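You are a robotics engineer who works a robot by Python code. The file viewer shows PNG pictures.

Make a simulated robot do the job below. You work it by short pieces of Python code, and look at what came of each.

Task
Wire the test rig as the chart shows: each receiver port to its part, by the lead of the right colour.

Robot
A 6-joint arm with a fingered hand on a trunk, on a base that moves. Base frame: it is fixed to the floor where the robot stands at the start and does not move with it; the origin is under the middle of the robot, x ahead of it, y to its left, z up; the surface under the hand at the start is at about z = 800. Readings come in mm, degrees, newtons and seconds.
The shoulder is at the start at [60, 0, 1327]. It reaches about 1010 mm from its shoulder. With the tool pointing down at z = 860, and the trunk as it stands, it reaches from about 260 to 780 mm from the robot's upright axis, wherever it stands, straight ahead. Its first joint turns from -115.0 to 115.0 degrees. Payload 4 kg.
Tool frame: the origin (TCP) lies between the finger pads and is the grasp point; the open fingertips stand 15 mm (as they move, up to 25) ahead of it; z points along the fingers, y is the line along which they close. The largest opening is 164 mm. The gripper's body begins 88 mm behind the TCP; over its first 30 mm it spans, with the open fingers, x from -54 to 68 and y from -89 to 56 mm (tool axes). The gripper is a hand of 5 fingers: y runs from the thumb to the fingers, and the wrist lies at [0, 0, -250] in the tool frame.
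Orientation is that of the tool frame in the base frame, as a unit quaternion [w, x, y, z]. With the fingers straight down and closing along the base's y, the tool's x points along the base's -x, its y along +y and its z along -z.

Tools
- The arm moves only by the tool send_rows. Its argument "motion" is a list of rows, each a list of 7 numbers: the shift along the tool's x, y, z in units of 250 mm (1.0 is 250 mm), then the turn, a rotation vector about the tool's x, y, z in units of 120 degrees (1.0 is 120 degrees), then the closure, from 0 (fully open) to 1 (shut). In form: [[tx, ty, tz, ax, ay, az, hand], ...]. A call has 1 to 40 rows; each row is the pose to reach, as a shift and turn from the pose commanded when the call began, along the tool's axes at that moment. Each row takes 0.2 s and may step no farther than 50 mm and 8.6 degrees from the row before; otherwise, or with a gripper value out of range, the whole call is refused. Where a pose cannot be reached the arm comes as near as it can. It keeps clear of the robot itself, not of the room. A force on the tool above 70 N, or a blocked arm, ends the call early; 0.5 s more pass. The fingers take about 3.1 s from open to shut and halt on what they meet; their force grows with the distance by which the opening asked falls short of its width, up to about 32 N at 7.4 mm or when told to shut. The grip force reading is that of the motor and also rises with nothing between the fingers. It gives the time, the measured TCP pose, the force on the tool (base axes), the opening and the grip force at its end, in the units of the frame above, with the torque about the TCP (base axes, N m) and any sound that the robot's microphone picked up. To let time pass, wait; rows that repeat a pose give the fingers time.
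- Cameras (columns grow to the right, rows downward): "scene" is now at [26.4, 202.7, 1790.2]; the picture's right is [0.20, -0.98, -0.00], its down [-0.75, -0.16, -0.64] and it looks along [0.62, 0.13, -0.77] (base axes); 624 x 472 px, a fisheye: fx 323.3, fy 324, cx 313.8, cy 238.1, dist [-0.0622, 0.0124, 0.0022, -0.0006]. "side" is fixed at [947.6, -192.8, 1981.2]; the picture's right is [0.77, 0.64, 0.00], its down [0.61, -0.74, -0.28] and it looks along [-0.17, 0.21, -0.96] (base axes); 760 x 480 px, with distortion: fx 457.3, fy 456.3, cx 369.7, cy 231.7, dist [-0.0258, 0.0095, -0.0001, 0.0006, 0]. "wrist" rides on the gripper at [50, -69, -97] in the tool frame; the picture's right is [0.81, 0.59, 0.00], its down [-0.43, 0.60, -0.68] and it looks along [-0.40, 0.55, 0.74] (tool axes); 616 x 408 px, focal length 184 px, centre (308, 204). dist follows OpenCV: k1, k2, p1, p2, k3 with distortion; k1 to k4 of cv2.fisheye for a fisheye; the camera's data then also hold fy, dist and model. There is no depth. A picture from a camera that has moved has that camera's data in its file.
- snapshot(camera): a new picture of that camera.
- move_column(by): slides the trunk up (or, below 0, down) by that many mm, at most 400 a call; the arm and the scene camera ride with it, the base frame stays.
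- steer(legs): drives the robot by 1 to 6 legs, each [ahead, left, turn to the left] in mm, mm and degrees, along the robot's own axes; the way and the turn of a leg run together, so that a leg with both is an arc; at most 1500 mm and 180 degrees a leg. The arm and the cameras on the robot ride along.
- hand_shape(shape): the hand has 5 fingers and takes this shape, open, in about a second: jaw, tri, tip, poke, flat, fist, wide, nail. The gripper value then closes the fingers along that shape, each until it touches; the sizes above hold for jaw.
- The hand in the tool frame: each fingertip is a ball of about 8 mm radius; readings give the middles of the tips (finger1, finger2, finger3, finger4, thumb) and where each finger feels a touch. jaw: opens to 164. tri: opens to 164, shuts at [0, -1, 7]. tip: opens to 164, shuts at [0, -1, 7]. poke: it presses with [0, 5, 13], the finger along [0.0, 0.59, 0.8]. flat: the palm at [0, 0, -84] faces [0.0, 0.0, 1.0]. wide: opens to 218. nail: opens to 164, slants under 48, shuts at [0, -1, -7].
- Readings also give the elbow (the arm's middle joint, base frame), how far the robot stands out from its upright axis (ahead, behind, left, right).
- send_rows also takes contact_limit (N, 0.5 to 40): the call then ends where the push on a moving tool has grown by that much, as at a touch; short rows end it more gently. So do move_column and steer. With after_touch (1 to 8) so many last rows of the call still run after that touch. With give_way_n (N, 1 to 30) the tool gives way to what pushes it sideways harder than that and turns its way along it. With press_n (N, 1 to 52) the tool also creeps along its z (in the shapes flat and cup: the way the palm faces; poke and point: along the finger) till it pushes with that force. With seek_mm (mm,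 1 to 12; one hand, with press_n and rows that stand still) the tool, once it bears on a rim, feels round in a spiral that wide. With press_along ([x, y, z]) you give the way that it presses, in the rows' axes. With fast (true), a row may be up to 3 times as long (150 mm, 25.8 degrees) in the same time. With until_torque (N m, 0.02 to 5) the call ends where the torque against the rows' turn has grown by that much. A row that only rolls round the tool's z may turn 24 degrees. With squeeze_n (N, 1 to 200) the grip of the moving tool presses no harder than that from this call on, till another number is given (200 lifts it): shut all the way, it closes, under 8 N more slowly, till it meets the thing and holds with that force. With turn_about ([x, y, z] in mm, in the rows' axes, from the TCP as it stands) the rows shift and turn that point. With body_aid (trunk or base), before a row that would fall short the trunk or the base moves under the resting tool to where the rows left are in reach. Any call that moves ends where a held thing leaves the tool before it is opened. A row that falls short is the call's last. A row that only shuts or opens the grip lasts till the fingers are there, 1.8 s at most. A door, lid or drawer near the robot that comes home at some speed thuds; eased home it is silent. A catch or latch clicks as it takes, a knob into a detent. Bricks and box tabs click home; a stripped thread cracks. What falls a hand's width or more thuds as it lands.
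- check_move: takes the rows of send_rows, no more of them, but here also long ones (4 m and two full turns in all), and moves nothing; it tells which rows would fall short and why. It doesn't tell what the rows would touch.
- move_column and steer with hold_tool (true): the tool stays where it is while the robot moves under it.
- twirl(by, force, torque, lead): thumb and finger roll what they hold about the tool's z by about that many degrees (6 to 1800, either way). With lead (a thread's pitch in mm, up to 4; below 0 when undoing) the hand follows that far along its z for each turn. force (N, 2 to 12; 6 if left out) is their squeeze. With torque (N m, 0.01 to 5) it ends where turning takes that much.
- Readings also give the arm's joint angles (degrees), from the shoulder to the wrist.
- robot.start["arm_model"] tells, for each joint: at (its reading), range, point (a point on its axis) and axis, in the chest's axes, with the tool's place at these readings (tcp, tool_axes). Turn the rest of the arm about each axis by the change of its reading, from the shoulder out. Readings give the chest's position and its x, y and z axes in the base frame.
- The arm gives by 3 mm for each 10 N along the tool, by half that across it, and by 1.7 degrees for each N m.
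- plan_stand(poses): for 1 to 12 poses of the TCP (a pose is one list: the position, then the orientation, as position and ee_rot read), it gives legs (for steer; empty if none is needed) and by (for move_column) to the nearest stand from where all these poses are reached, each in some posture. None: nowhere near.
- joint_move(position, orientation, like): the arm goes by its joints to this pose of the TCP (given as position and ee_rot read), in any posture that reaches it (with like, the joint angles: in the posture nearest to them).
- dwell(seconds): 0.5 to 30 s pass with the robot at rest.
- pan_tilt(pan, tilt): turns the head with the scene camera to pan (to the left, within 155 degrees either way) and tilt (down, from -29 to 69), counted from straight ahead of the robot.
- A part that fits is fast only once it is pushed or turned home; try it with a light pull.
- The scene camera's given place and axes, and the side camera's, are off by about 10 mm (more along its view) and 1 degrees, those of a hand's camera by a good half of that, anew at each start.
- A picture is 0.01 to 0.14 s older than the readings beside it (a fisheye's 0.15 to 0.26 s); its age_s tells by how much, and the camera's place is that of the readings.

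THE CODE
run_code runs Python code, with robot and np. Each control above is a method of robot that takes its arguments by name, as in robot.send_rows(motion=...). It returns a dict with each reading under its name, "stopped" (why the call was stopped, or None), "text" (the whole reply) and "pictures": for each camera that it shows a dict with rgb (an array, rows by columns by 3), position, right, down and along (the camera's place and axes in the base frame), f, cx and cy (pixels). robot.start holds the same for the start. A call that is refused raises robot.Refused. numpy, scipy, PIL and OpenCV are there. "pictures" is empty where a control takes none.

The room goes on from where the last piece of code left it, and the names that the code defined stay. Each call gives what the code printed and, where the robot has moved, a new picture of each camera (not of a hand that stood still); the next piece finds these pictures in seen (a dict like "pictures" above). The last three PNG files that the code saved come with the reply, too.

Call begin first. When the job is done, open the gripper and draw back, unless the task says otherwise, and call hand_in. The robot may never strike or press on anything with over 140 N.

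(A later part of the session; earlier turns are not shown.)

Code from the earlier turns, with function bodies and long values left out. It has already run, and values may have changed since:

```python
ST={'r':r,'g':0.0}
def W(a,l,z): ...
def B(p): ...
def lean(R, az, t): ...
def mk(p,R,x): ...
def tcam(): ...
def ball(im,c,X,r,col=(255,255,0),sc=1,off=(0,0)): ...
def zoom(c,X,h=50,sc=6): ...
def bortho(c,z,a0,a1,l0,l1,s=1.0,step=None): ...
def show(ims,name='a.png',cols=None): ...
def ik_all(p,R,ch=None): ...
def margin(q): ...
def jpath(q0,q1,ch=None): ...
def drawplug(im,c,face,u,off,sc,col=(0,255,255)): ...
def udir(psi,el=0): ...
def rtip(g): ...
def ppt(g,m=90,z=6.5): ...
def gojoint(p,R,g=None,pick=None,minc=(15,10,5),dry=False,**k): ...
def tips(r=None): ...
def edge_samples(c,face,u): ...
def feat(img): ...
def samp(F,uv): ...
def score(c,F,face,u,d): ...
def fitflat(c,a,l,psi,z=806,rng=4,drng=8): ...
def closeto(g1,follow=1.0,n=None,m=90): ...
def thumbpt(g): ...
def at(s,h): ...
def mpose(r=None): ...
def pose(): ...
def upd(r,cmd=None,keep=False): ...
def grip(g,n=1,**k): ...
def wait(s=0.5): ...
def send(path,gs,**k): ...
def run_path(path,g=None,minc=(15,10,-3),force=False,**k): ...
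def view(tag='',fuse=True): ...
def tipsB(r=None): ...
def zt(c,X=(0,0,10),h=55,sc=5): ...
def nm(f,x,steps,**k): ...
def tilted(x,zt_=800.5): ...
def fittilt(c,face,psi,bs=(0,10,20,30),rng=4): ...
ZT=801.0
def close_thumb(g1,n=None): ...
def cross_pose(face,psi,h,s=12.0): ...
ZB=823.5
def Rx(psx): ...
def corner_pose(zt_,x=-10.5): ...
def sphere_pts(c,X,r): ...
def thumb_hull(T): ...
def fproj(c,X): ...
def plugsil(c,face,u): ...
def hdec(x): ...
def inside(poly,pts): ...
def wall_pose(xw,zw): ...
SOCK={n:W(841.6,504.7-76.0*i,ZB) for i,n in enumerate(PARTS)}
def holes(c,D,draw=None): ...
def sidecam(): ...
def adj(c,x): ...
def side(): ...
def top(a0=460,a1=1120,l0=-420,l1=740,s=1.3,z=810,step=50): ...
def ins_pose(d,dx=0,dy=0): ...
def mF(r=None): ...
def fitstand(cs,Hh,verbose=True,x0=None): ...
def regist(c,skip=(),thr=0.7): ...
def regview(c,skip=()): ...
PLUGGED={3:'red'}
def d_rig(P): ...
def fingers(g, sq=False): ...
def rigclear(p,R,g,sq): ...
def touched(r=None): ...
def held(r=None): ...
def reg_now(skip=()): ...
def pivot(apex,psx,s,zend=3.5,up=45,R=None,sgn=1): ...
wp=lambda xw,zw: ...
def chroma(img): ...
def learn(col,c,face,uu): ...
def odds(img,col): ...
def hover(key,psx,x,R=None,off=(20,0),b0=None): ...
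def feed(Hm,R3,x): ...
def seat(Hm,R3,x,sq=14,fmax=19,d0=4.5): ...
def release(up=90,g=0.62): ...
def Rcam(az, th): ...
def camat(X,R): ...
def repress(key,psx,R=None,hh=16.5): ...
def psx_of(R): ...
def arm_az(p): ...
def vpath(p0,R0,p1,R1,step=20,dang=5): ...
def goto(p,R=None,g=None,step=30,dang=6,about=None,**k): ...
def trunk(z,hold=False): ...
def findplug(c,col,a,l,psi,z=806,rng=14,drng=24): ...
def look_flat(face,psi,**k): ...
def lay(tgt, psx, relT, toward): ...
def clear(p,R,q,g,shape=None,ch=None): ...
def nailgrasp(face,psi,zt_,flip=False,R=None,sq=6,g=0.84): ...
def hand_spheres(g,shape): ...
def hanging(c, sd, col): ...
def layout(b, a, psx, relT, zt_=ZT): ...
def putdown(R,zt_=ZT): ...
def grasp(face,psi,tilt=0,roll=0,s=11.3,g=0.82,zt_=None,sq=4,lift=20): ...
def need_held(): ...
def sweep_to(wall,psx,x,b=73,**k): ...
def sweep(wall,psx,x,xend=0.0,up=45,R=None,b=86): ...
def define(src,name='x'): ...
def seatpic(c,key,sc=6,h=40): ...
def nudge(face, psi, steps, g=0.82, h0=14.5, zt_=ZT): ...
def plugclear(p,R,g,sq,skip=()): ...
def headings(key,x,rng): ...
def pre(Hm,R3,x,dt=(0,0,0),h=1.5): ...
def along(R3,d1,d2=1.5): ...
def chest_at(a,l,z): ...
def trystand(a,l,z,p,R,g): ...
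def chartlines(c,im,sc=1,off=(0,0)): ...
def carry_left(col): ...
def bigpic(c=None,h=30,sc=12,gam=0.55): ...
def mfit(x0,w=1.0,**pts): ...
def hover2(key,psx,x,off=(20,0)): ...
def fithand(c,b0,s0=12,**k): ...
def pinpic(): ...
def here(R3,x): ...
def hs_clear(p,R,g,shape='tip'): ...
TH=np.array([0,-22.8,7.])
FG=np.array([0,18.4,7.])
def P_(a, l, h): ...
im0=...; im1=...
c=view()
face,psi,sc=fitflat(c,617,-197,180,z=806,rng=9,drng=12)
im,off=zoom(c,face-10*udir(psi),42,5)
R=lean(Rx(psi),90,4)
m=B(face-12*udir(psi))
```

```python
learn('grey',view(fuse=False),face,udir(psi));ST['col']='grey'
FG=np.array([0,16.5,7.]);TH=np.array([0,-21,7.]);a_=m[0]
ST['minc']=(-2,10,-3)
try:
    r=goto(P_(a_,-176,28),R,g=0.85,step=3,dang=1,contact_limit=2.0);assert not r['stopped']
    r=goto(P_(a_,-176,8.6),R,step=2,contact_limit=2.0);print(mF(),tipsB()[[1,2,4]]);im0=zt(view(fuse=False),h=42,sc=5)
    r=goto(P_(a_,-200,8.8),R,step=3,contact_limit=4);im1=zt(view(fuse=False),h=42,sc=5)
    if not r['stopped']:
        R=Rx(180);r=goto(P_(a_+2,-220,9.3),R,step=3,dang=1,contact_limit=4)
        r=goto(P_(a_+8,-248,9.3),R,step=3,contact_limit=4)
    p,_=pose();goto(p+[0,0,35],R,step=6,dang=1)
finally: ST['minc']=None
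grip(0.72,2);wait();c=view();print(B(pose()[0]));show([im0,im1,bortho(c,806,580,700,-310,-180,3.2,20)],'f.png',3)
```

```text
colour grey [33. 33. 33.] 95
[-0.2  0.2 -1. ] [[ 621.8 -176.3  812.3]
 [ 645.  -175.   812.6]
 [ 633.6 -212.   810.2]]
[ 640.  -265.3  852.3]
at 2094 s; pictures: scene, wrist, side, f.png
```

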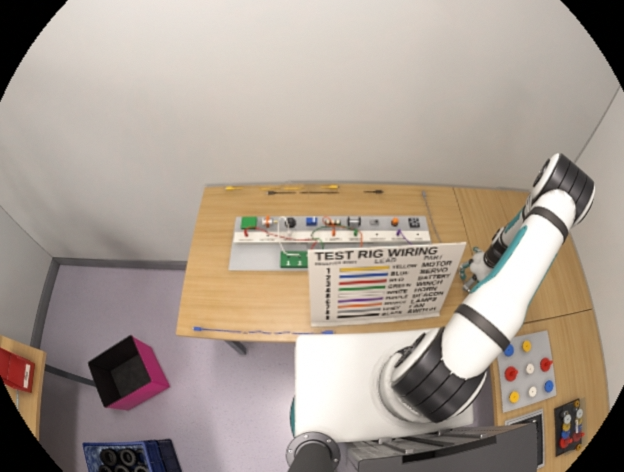

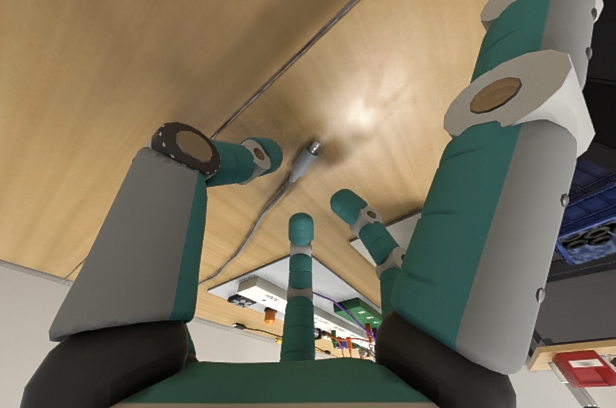

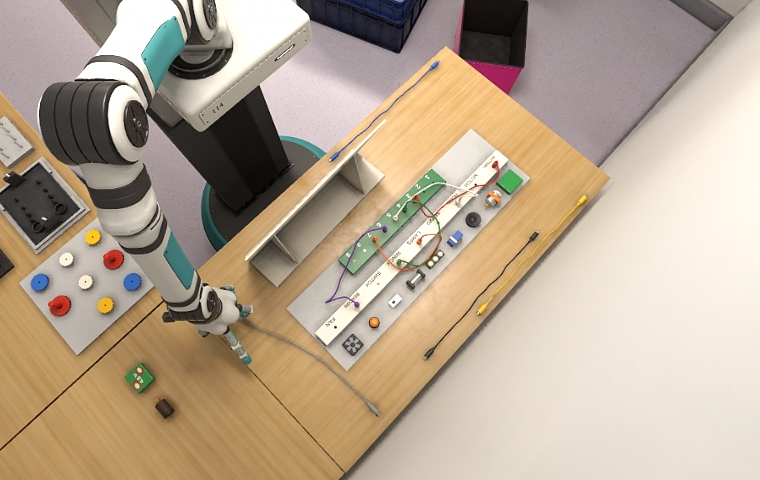

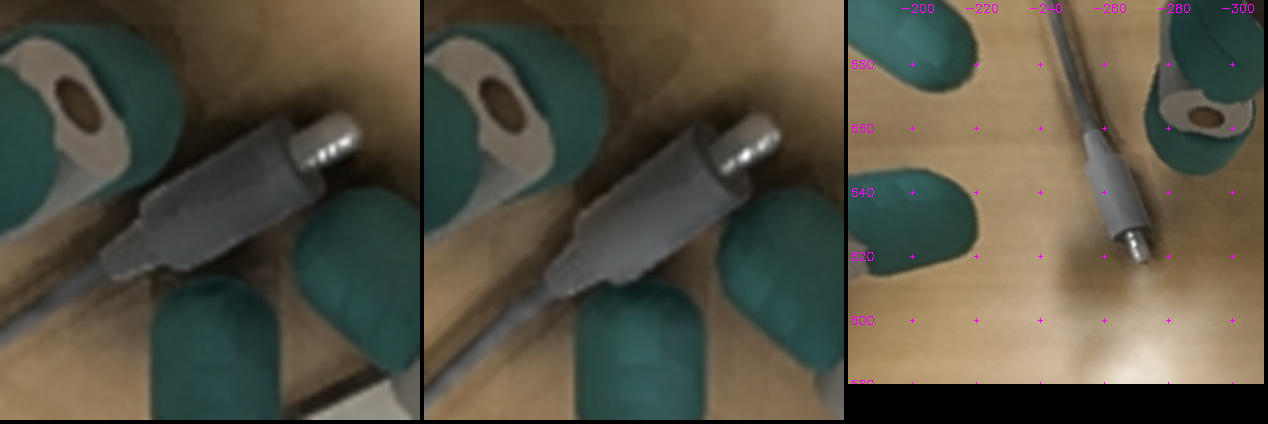

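```python
face,psi,im=look_flat(W(628,-268,806),200,rng=4,drng=8)
x,ims=grasp(face,psi,s=13.0)
show([im,ims[0],ims[1][::2,::2]],'f.png',3)
```

```text
plug [ 627.4 -269.1  806. ] 202.8 0.109
rig clear [ 0.5 17. ] [0.5 4. ]
STOPPED stopped in row 10: the force on the tool changed by as much as was ask
tips down at [9.  8.6 8. ]
gap 9.4 ff 3.9 F [-1.1, 0.0, -0.1] tips [[98.4, -32.6, 1.5], [8.1, 10.7, 7.0], [-8.0, 10.6, 6.7], [-103.0, -32.7, -3.5], [-0.1, -13.5, 6.8]] touch [None, [6.6, 4.4, 9.3], [-7.7, 4.9, 8.8], None, [0.4, -6.9, 8.6]] stop None
at 2105 s; pictures: scene, wrist, side, f.png
```

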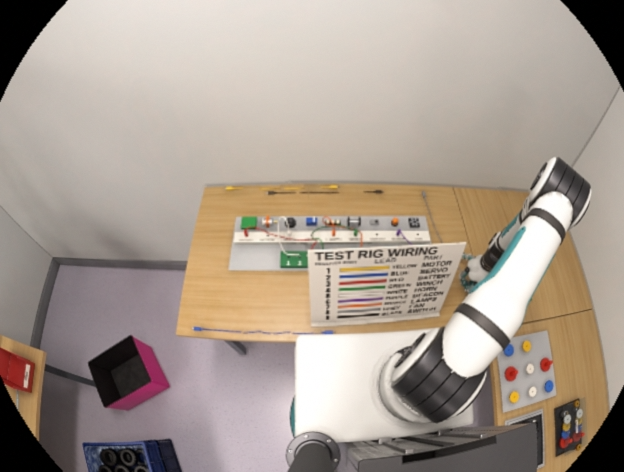

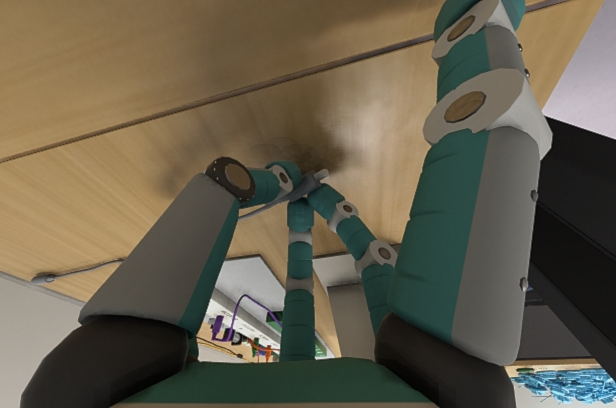

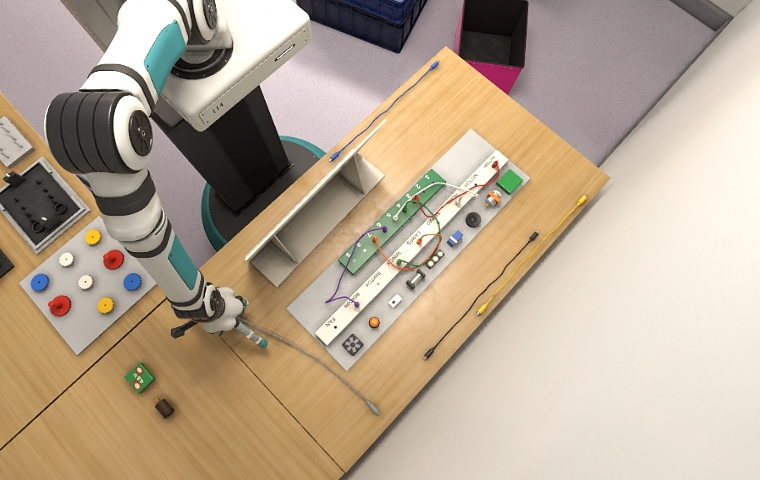

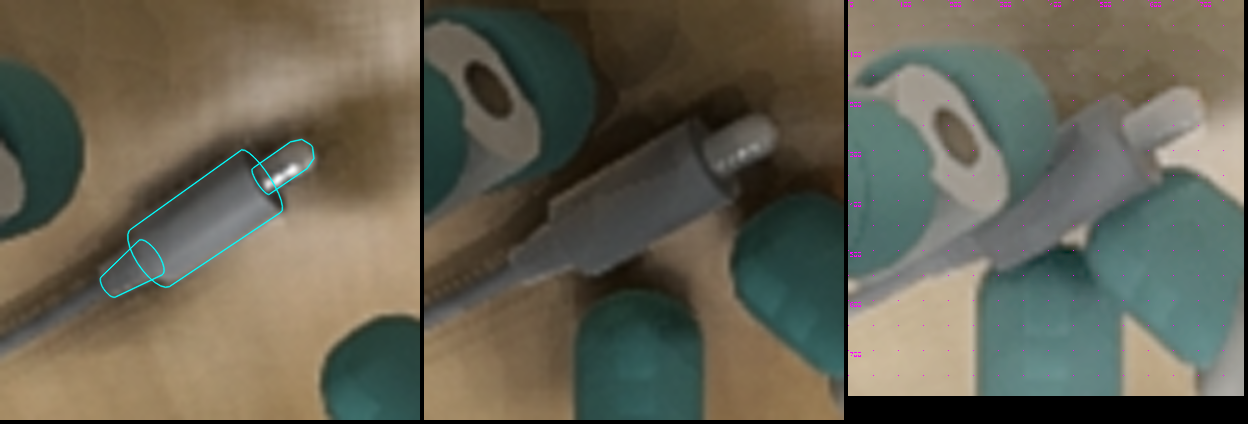

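```python
show([top(280,1110,-720,-100,1.1,ZT+5)],'t.png',1)
```

```text
at 2105 s; pictures: t.png
```

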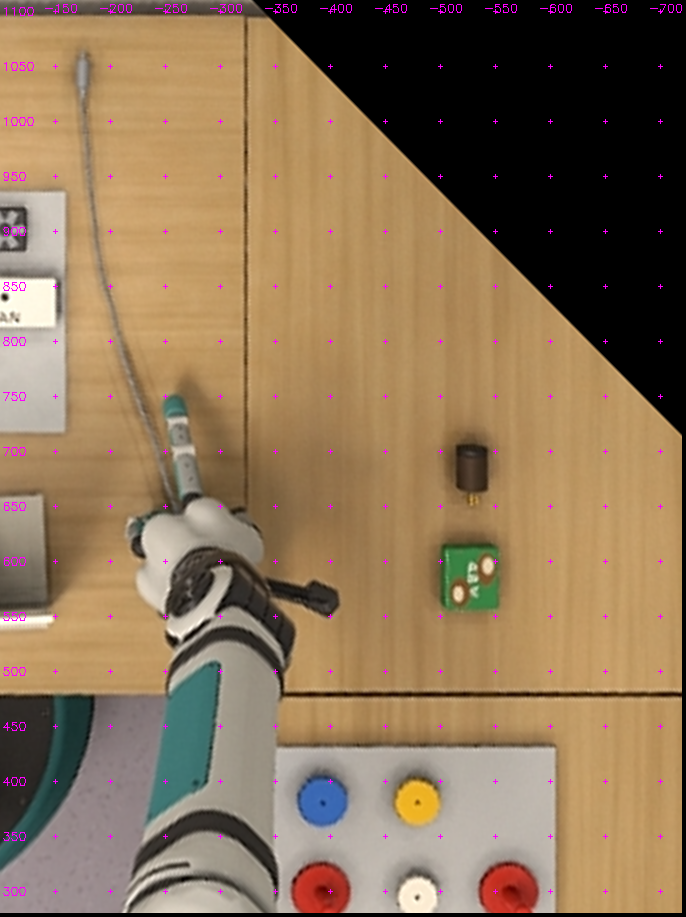

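```python
goto(W(575,-400,850),Rx(192),step=11,dang=3);need_held()
goto(W(690,-320,960),Rx(110),step=13,dang=6);goto(W(850,-205,915),Rx(331),step=13,dang=6);need_held();tips()
show([top(560,1110,-460,-60,1.2,ZT+5)],'t.png',1)
```

```text
gap 9.5 ff 4.1 F [-0.3, 0.2, 0.7] tips [[98.4, -32.6, 1.5], [8.1, 10.7, 7.0], [-8.8, 11.1, 7.0], [-98.5, -32.1, -0.7], [0.4, -12.1, 7.1]] touch [None, [8.3, 4.1, 9.2], [-9.1, 4.3, 8.8], None, [-0.2, -7.3, 8.7]] stop None
at 2116 s; pictures: scene, wrist, side, t.png
```

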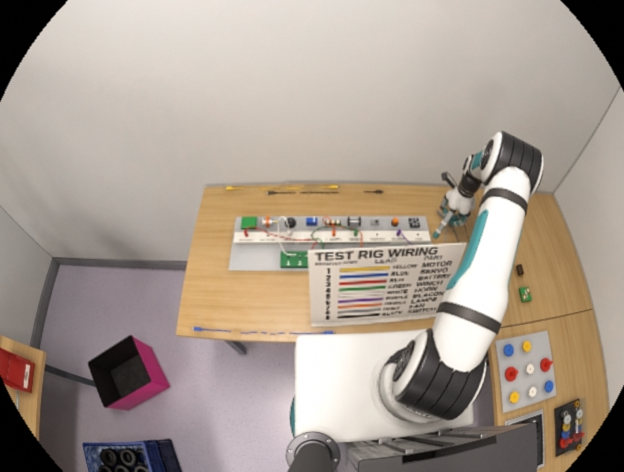

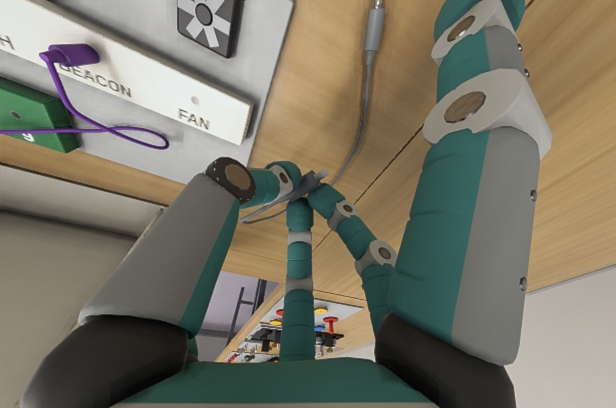

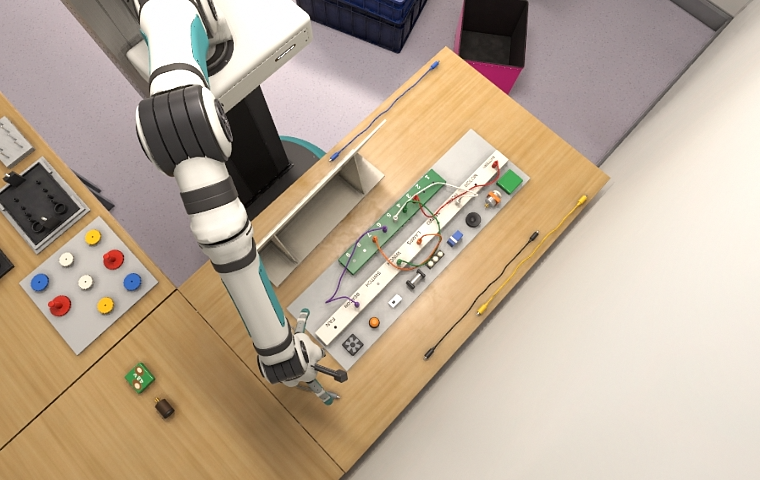

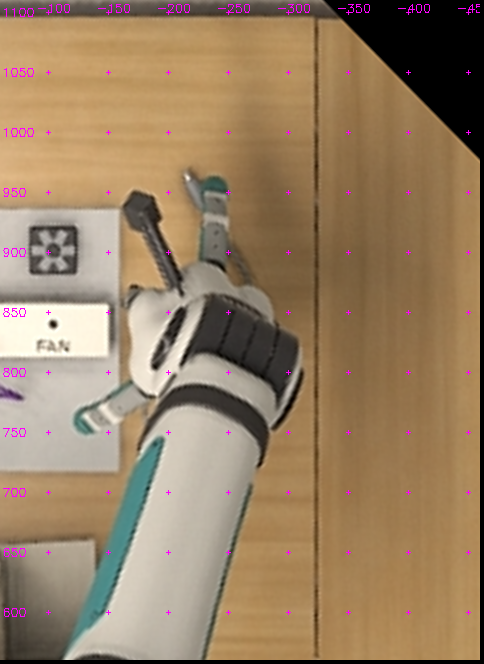

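```python
goto(W(845,-170,880),step=8);c=reg_now()
hs=holes(c,{'FAN':SOCK['FAN']});print({k:(B(v[0]-SOCK[k])[:2],v[1]) for k,v in hs.items()})
show([bortho(c,ZB,800,880,-170,-90,9,10)],'t.png',1)
```

```text
reg None
{}
at 2122 s; pictures: scene, wrist, side, t.png
```

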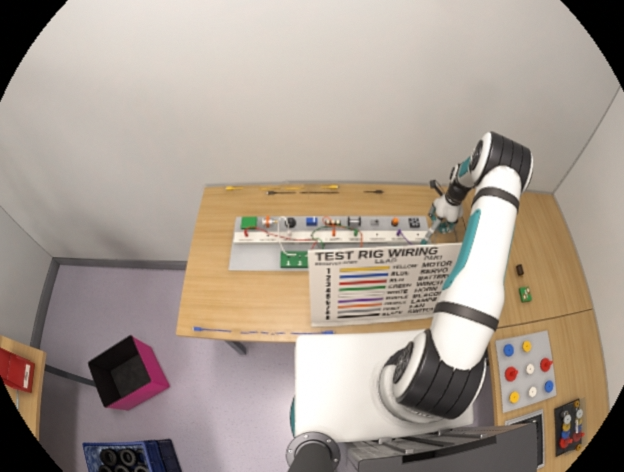

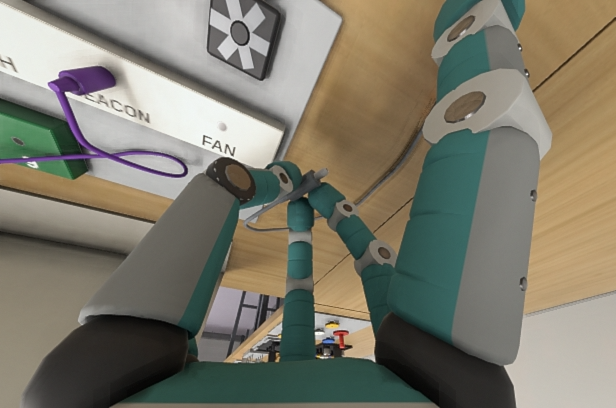

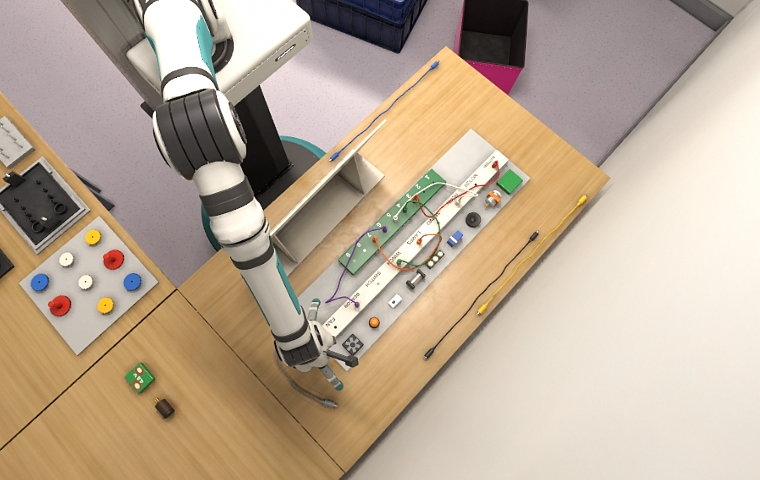

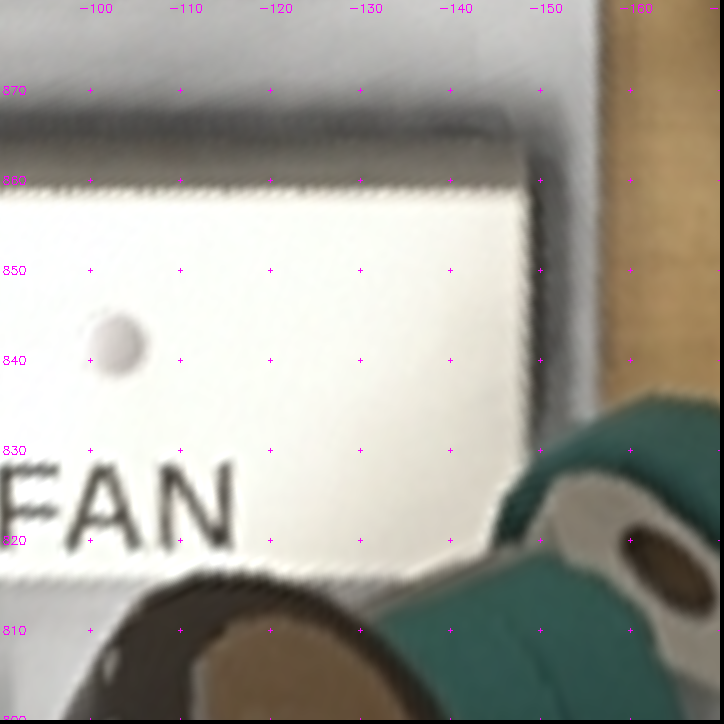

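```python
SRF=W(859,-148.7,ZB)
_,im=pivot(SRF,331,13.2,zend=4.5);show([im],'g.png',1)
```

```text
reg None
rig clear at the end [2.1 4.5]
gap 10.0 ff 3.8 F [2.3, -1.6, 2.8] tips [[98.4, -32.6, 1.5], [7.4, 10.4, 6.3], [-8.5, 11.7, 6.3], [-98.5, -32.1, -0.7], [0.7, -11.9, 6.2]] touch [None, [7.0, 5.2, 11.6], [-8.5, 4.8, 4.8], None, [-1.1, -6.9, 8.3]] stop None
at 2134 s; pictures: scene, wrist, side, g.png
```

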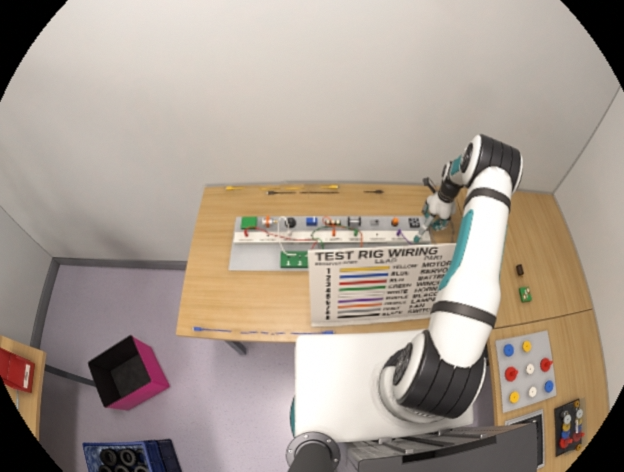

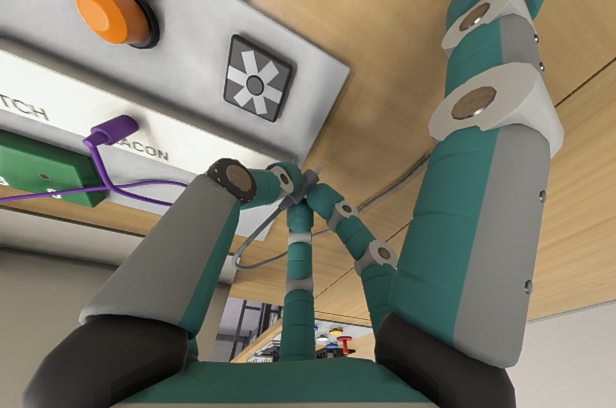

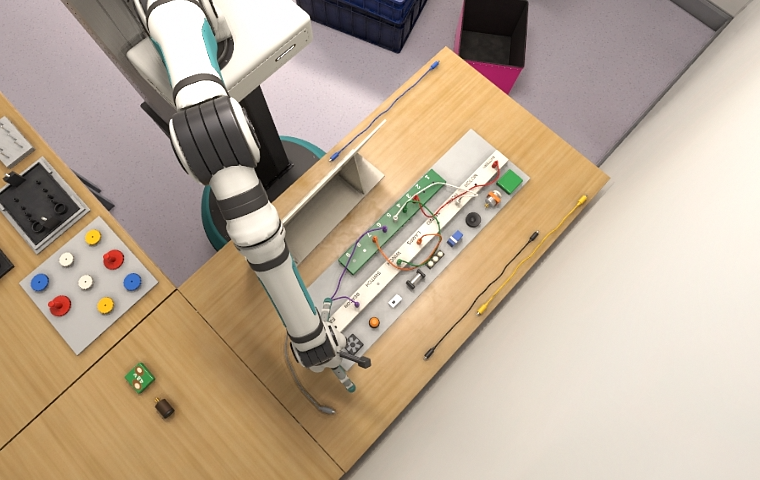

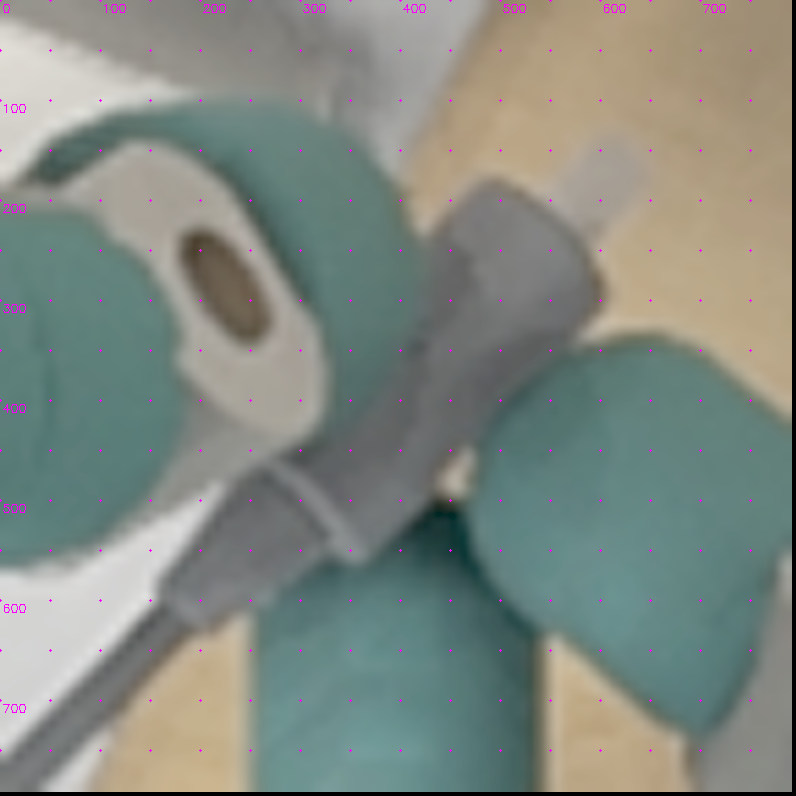

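```python
x,im=mfit([40,0,2,14,1.5],ball=(612,168),rear=(305,510),cone=(185,605));show([im[::2,::2]],'f.png',1)
c=view();print(mpose()[0]-pose()[0]);show([bortho(c,ZB,800,890,-180,-90,7,10)],'t.png',1)
```

```text
mfit [42.3  5.3  3.8 17.3  1.8] 13.2 tip [17.6  3.  27.6] centre [-2.6  0.5  9.3]
[0.3 0.1 0. ]
at 2134 s; pictures: f.png, t.png
```

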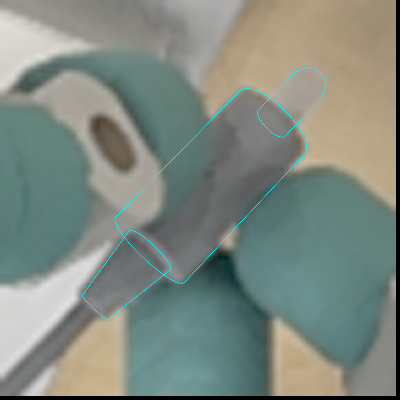

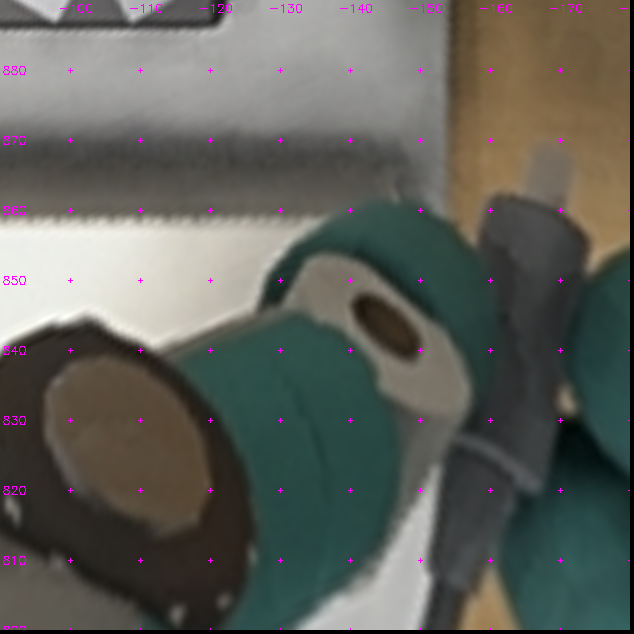

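```python
R1=Rx(331);cp=lambda z_,xc=-7.0:(SRF-R1@np.array([xc,-0.5,z_]),R1)
goto(*cp(30),step=5);goto(*cp(19),step=3);r=goto(*cp(9.0),step=1.0,contact_limit=9,minc=(10,5,-10));tips()
p,_=pose();goto(p+[0,0,12],R1,step=3);goto(*cp(45),step=9);show([bigpic(h=36,sc=11)],'g.png',1)
```

```text
gap 10.0 ff 4.0 F [1.5, -1.9, 1.8] tips [[101.7, -32.5, -2.0], [7.4, 10.0, 5.4], [-7.6, 12.0, 6.1], [-101.7, -33.1, -1.9], [-0.4, -11.4, 6.9]] touch [None, [4.0, 5.0, 9.2], [-6.4, 5.6, 5.3], None, [-1.6, -6.0, 6.7]] stop None
at 2141 s; pictures: scene, wrist, side, g.png
```

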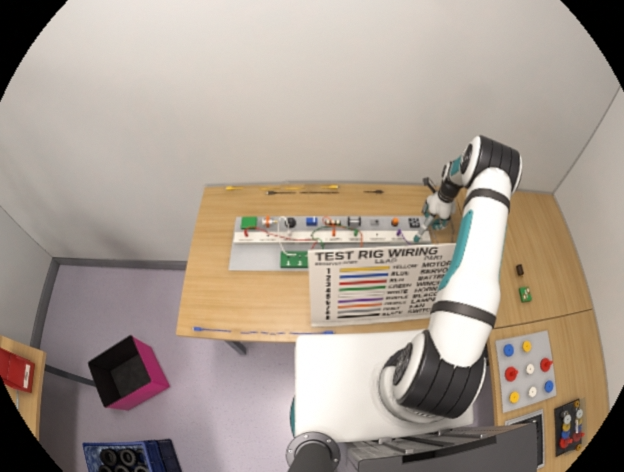

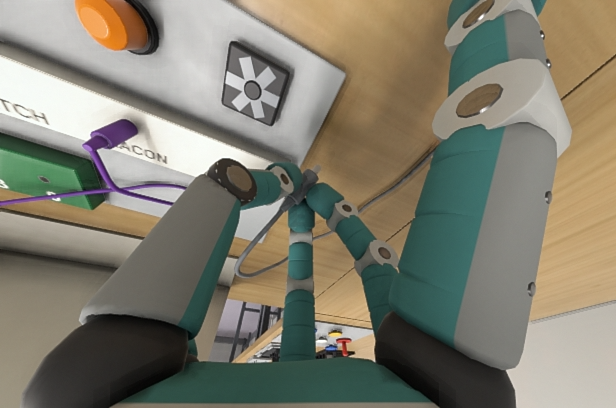

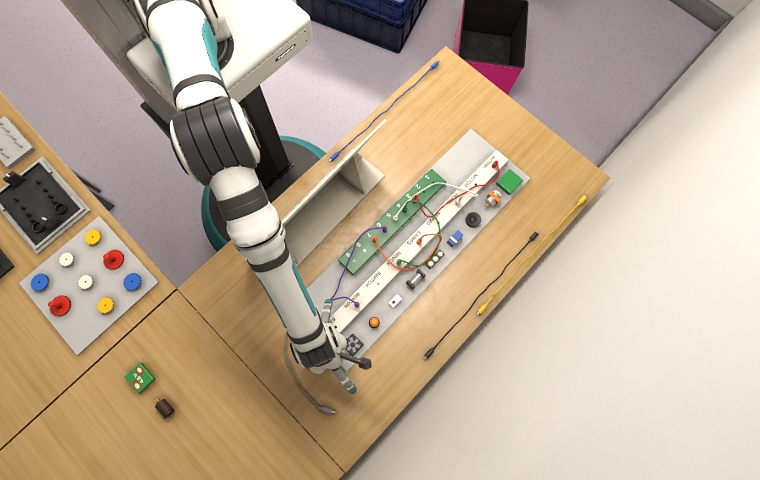

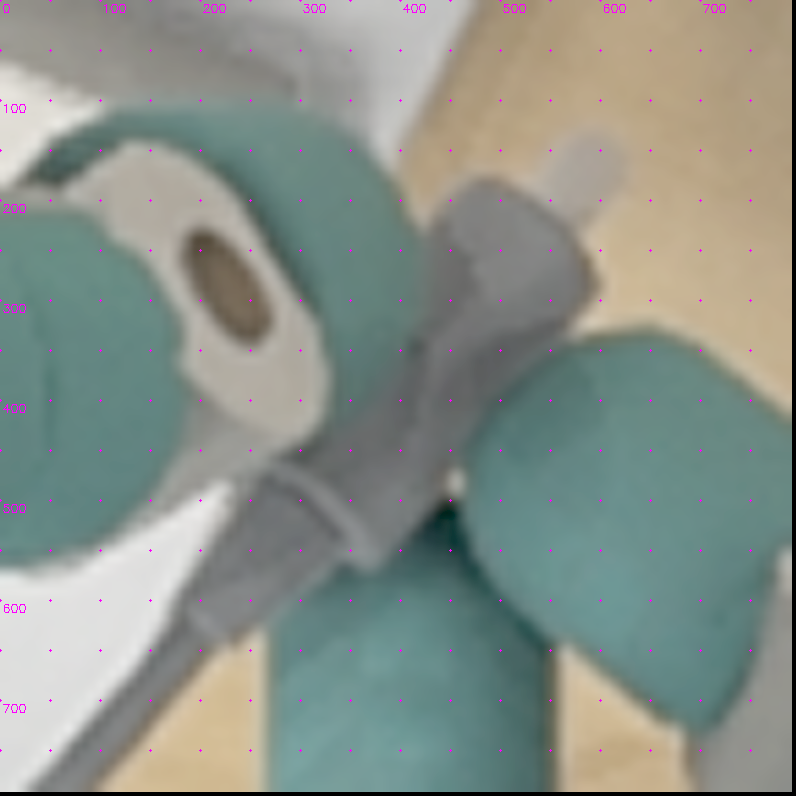

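```python
x,im=mfit(x,ball=(590,165),rear=(317,512),cone=(212,622))
SNF=W(815.7,-132,ZB)
p,R=pose();goto(np.r_[p[:2],ZB+60],R,step=6)
_,im2=sweep_to(SNF,0,x,b=78,up=55);tips()
show([im[::2,::2]],'f.png',1);show([im2],'g.png',1)
```

```text
mfit [49.   4.1  3.1 17.7  1.9] 4.8 tip [15.8  2.6 29.4] centre [-2.3  0.6  8.5]
reg (array([ 0.8, -1.1]), 1)
hc [14.2  2.4 27.5] z0 21.0 xend 5.4 rig clear [ 9.2 10.5] [ 6.5 11.5]
gap 8.8 ff 2.7 F [-0.6, 0.5, -0.3] tips [[102.0, -33.4, -1.9], [5.8, 7.8, 5.4], [-8.3, 11.7, 6.2], [-101.3, -33.2, -0.3], [-0.4, -11.4, 6.9]] touch [None, [-0.1, 5.2, 6.4], [-5.5, 5.9, 6.0], None, [-1.5, -6.4, 7.1]] stop None
at 2152 s; pictures: scene, wrist, side, f.png, g.png
```

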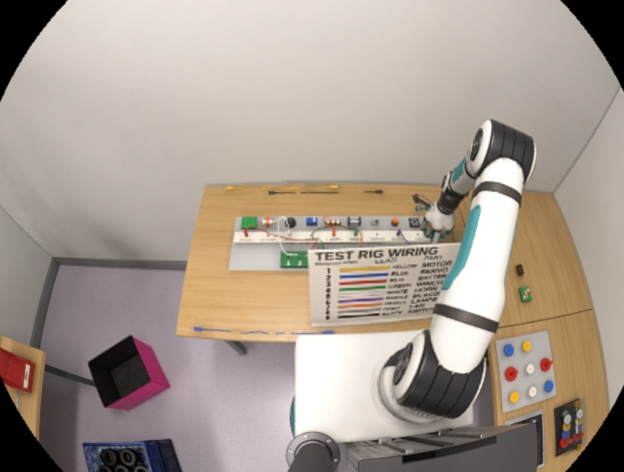

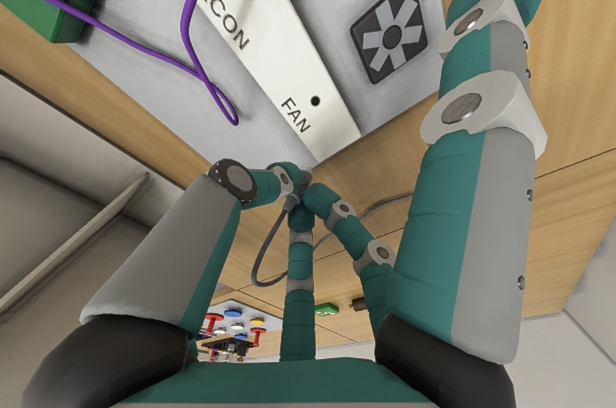

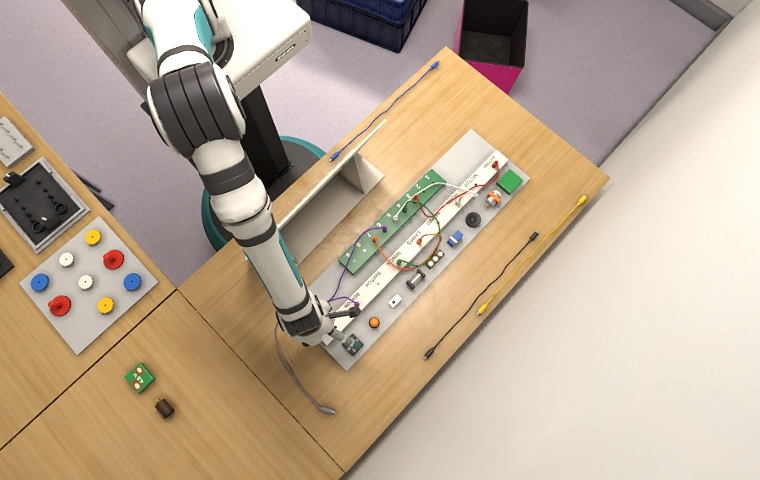

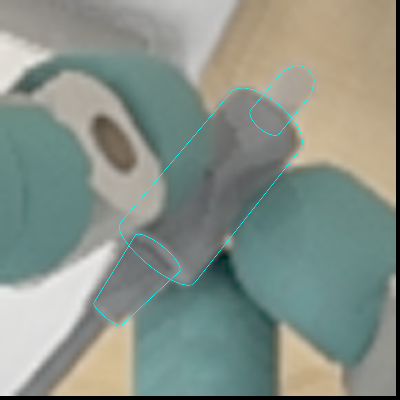

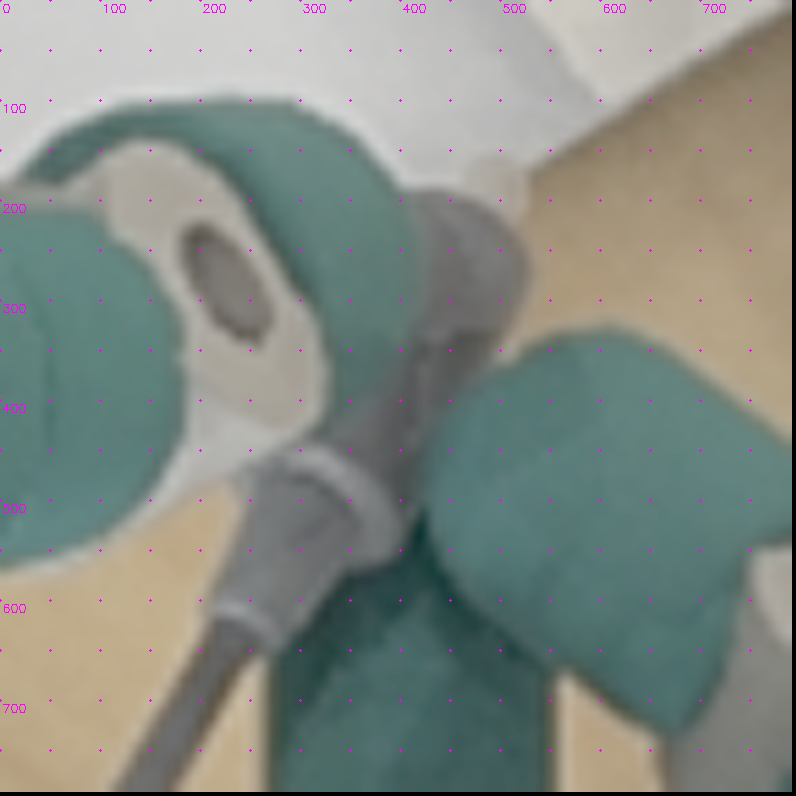

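```python
x,im=mfit([68,3,4,18,2],ball=(495,188),rear=(320,510),cone=(245,628))
headings('FAN',x,[-20,-10,0,10])
Hm,R3,c=hover2('FAN',0,x)
bigpic(c,h=36,sc=6);im2,off,sc=ST['big'];im2=im2.copy();drawplug(im2,tcam(),*hdec(x),off,sc)
ims=pre(Hm,R3,x);print(mF());show([im2]+ims,'f.png',4)
```

```text
mfit [67.2  4.4  4.  18.4  1.6] 1.6 tip [ 7.3  2.4 34.1] centre [-3.7  0.3  8. ]
-20 plugs [29.7, 26.9, 23.4, 19.5] splayed [np.float64(20.5), np.float64(40.0)]
-10 plugs [25.0, 21.4, 17.9, 12.5] splayed [np.float64(19.9), np.float64(40.0)]
0 plugs [22.4, 18.3, 14.7, 8.5] splayed [np.float64(18.8), np.float64(40.0)]
10 plugs [22.4, 18.5, 14.9, 9.0] splayed [np.float64(13.5), np.float64(30.3)]
reg (array([1.7, 0.4]), 2)
hole FAN [ 0.2 -0.2] 1.67
[ 0.  -0.3 -0.3]
at 2158 s; pictures: scene, wrist, side, f.png
```

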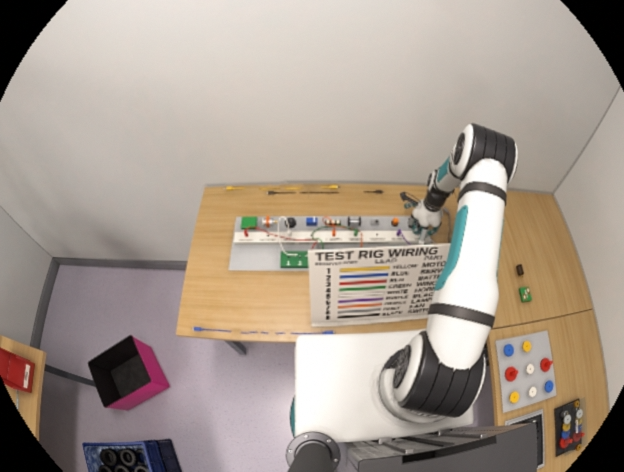

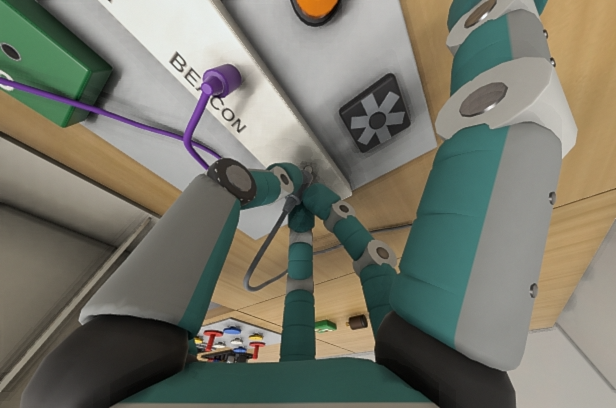

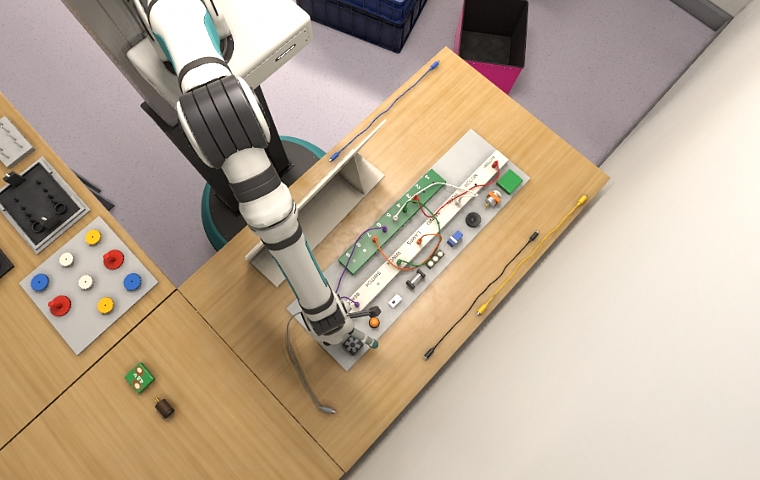

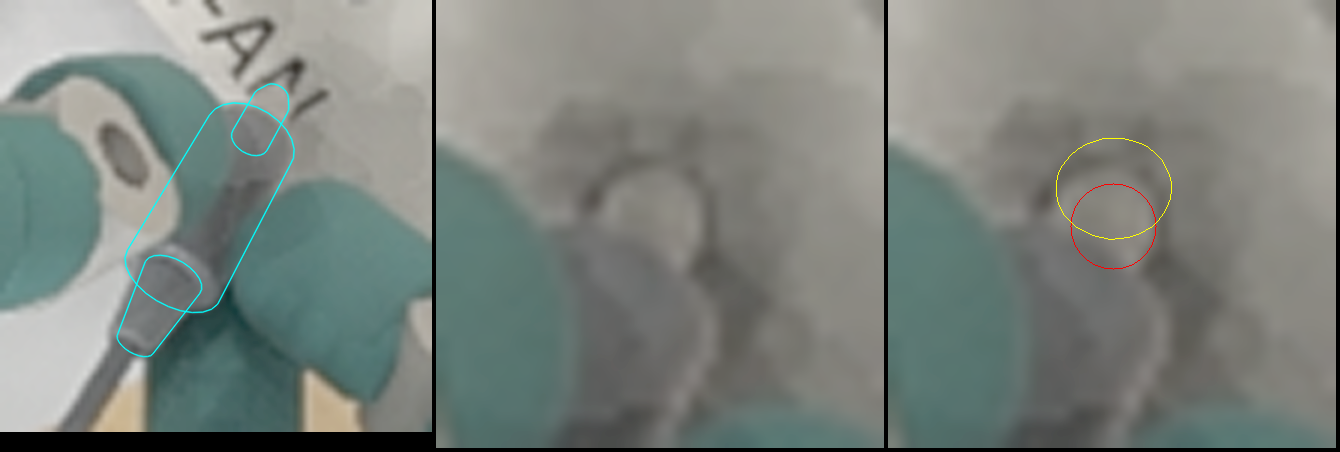

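```python
im=along(R3,(-1.1,1.9,4.0),1.0);show([pinpic()],'f.png',1);tips()
```

```text
fed [-1.  -0.   2.5] None
gap 9.9 ff 4.5 F [-0.9, -0.5, 2.5] tips [[98.4, -32.1, -0.1], [4.3, 7.2, 4.7], [-8.8, 11.9, 5.8], [-97.7, -30.7, -0.1], [0.8, -11.6, 7.2]] touch [None, [-0.1, 6.1, 5.8], [-5.7, 6.2, 5.6], None, [-1.8, -6.7, 6.6]] stop None
at 2161 s; pictures: scene, wrist, side, f.png
```

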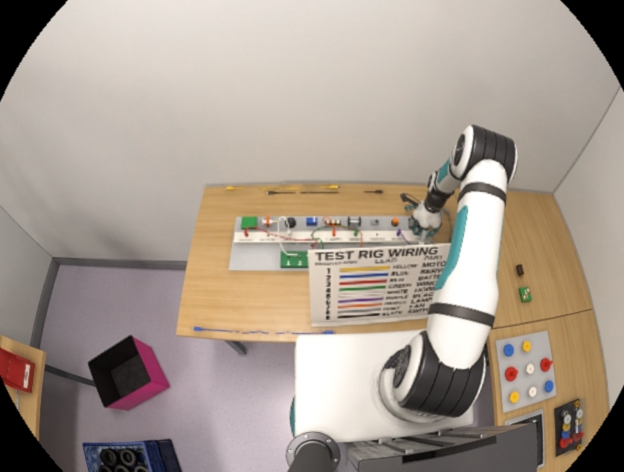

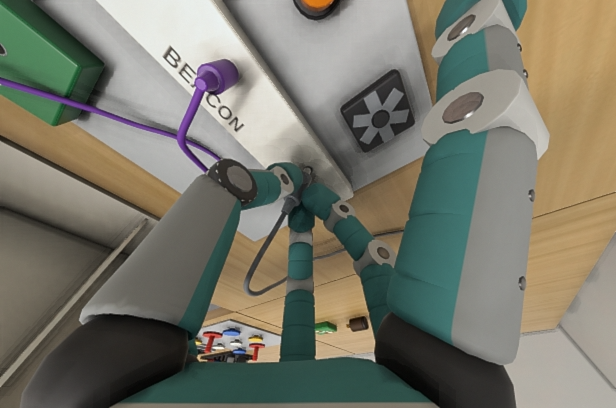

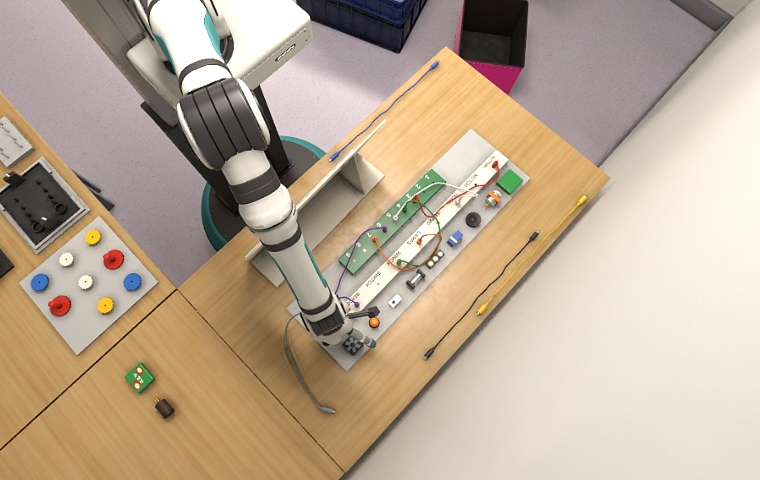

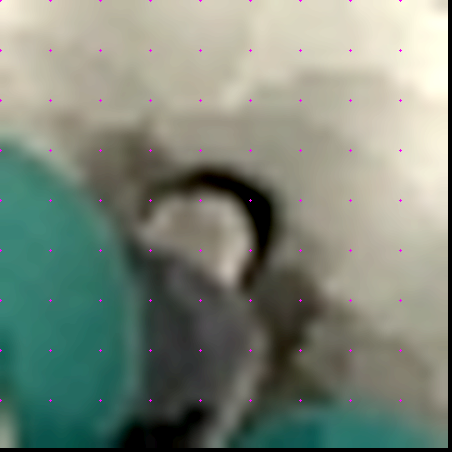

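```python
Hm=here(R3,x)
dep,Fp=seat(Hm,R3,x,sq=12,fmax=15);print(tipsB()[[1,2,4],2]-ZB);tips()
show([bigpic(view(fuse=False),h=36,sc=6)],'f.png',1)
```

```text
upright [ 0.2 -0.1  1.6] None
  d 6.0 depth 5.2 F [-0.3  0.4  1.3] gap 8.4  
  d 7.5 depth 7.0 F [-0.4  0.2  3.9] gap 8.2  
  d 9.0 depth 7.4 F [-0.8  0.6  4. ] gap 7.8  
  d 10.5 depth 7.5 F [-0.   0.9  5.7] gap 8.0  
  d 12.0 depth 9.1 F [0.1 0.2 8.3] gap 7.5  
  d 13.2 depth 9.9 F [0.5 1.  9.1] gap 8.0  
  d 14.4 depth 11.3 F [0.3 0.4 9.5] gap 8.8  
  d 15.6 depth 11.9 F [0.8 1.1 7.8] gap 7.9  
  d 17.1 depth 13.0 F [0.9 0.9 7.5] gap 7.5  
  d 18.6 depth 14.7 F [ 1.4  1.1 10.8] gap 7.7  
  d 19.8 depth 16.9 F [3.7 2.3 7.5] gap 8.2  
  d 21.3 depth 17.3 F [4.5 2.2 9. ] gap 8.2  
  d 22.5 depth 19.3 F [6.8 1.9 5.6] gap 7.7  
  d 24.0 depth 19.8 F [6.6 2.4 6.3] gap 7.2  
  d 25.5 depth 20.0 F [6.4 2.3 7.2] gap 7.1  
unloaded depth 18.9 F [7.8 1.6 1. ]; pull -1.3 N; end [6.9 0.9 1.1]
[15.8 12.9 13.2]
gap 6.3 ff 11.8 F [6.4, -0.3, 1.0] tips [[88.6, -29.6, 5.0], [3.8, 1.7, 1.3], [-3.5, 10.2, 4.2], [-89.1, -28.6, 4.6], [-0.5, -5.0, 3.9]] touch [None, None, [-2.8, 6.1, 6.2], None, [-2.8, -3.1, 5.2]] stop None
at 2194 s; pictures: scene, wrist, side, f.png
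```

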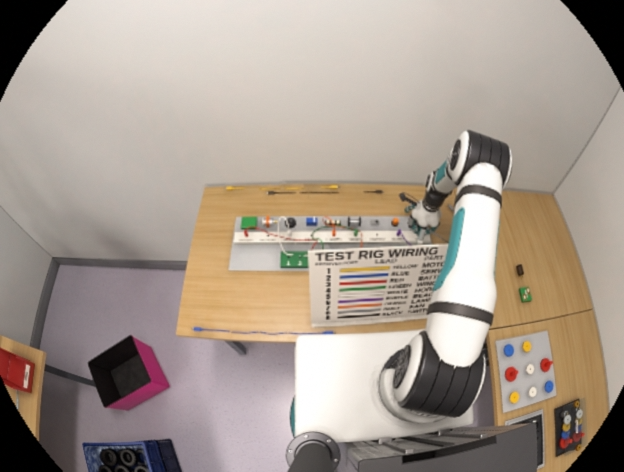

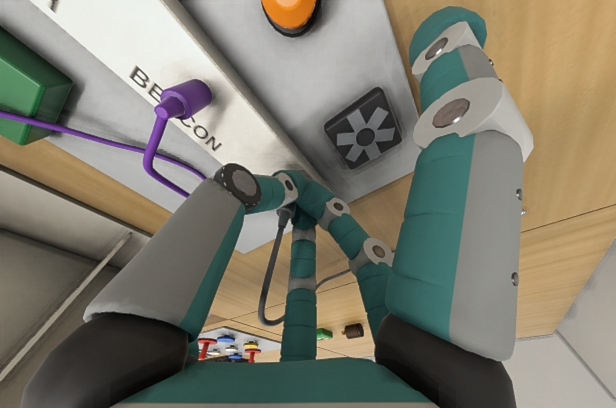

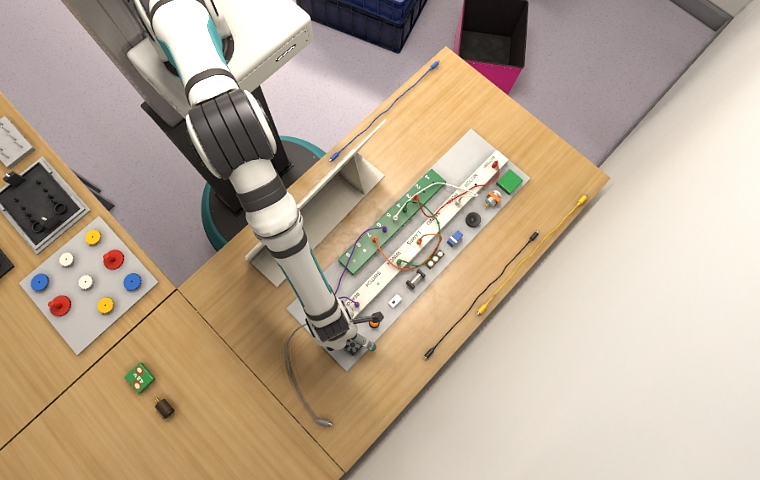

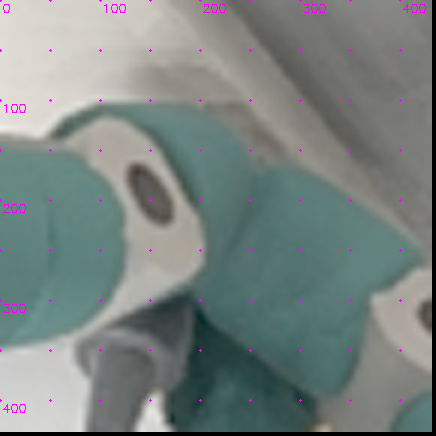

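```python
PLUGGED['FAN']='grey'
c=release(up=50);show(seatpic(c,'FAN'),'f.png',2)
```

```text
at 2201 s; pictures: scene, wrist, side, f.png
```

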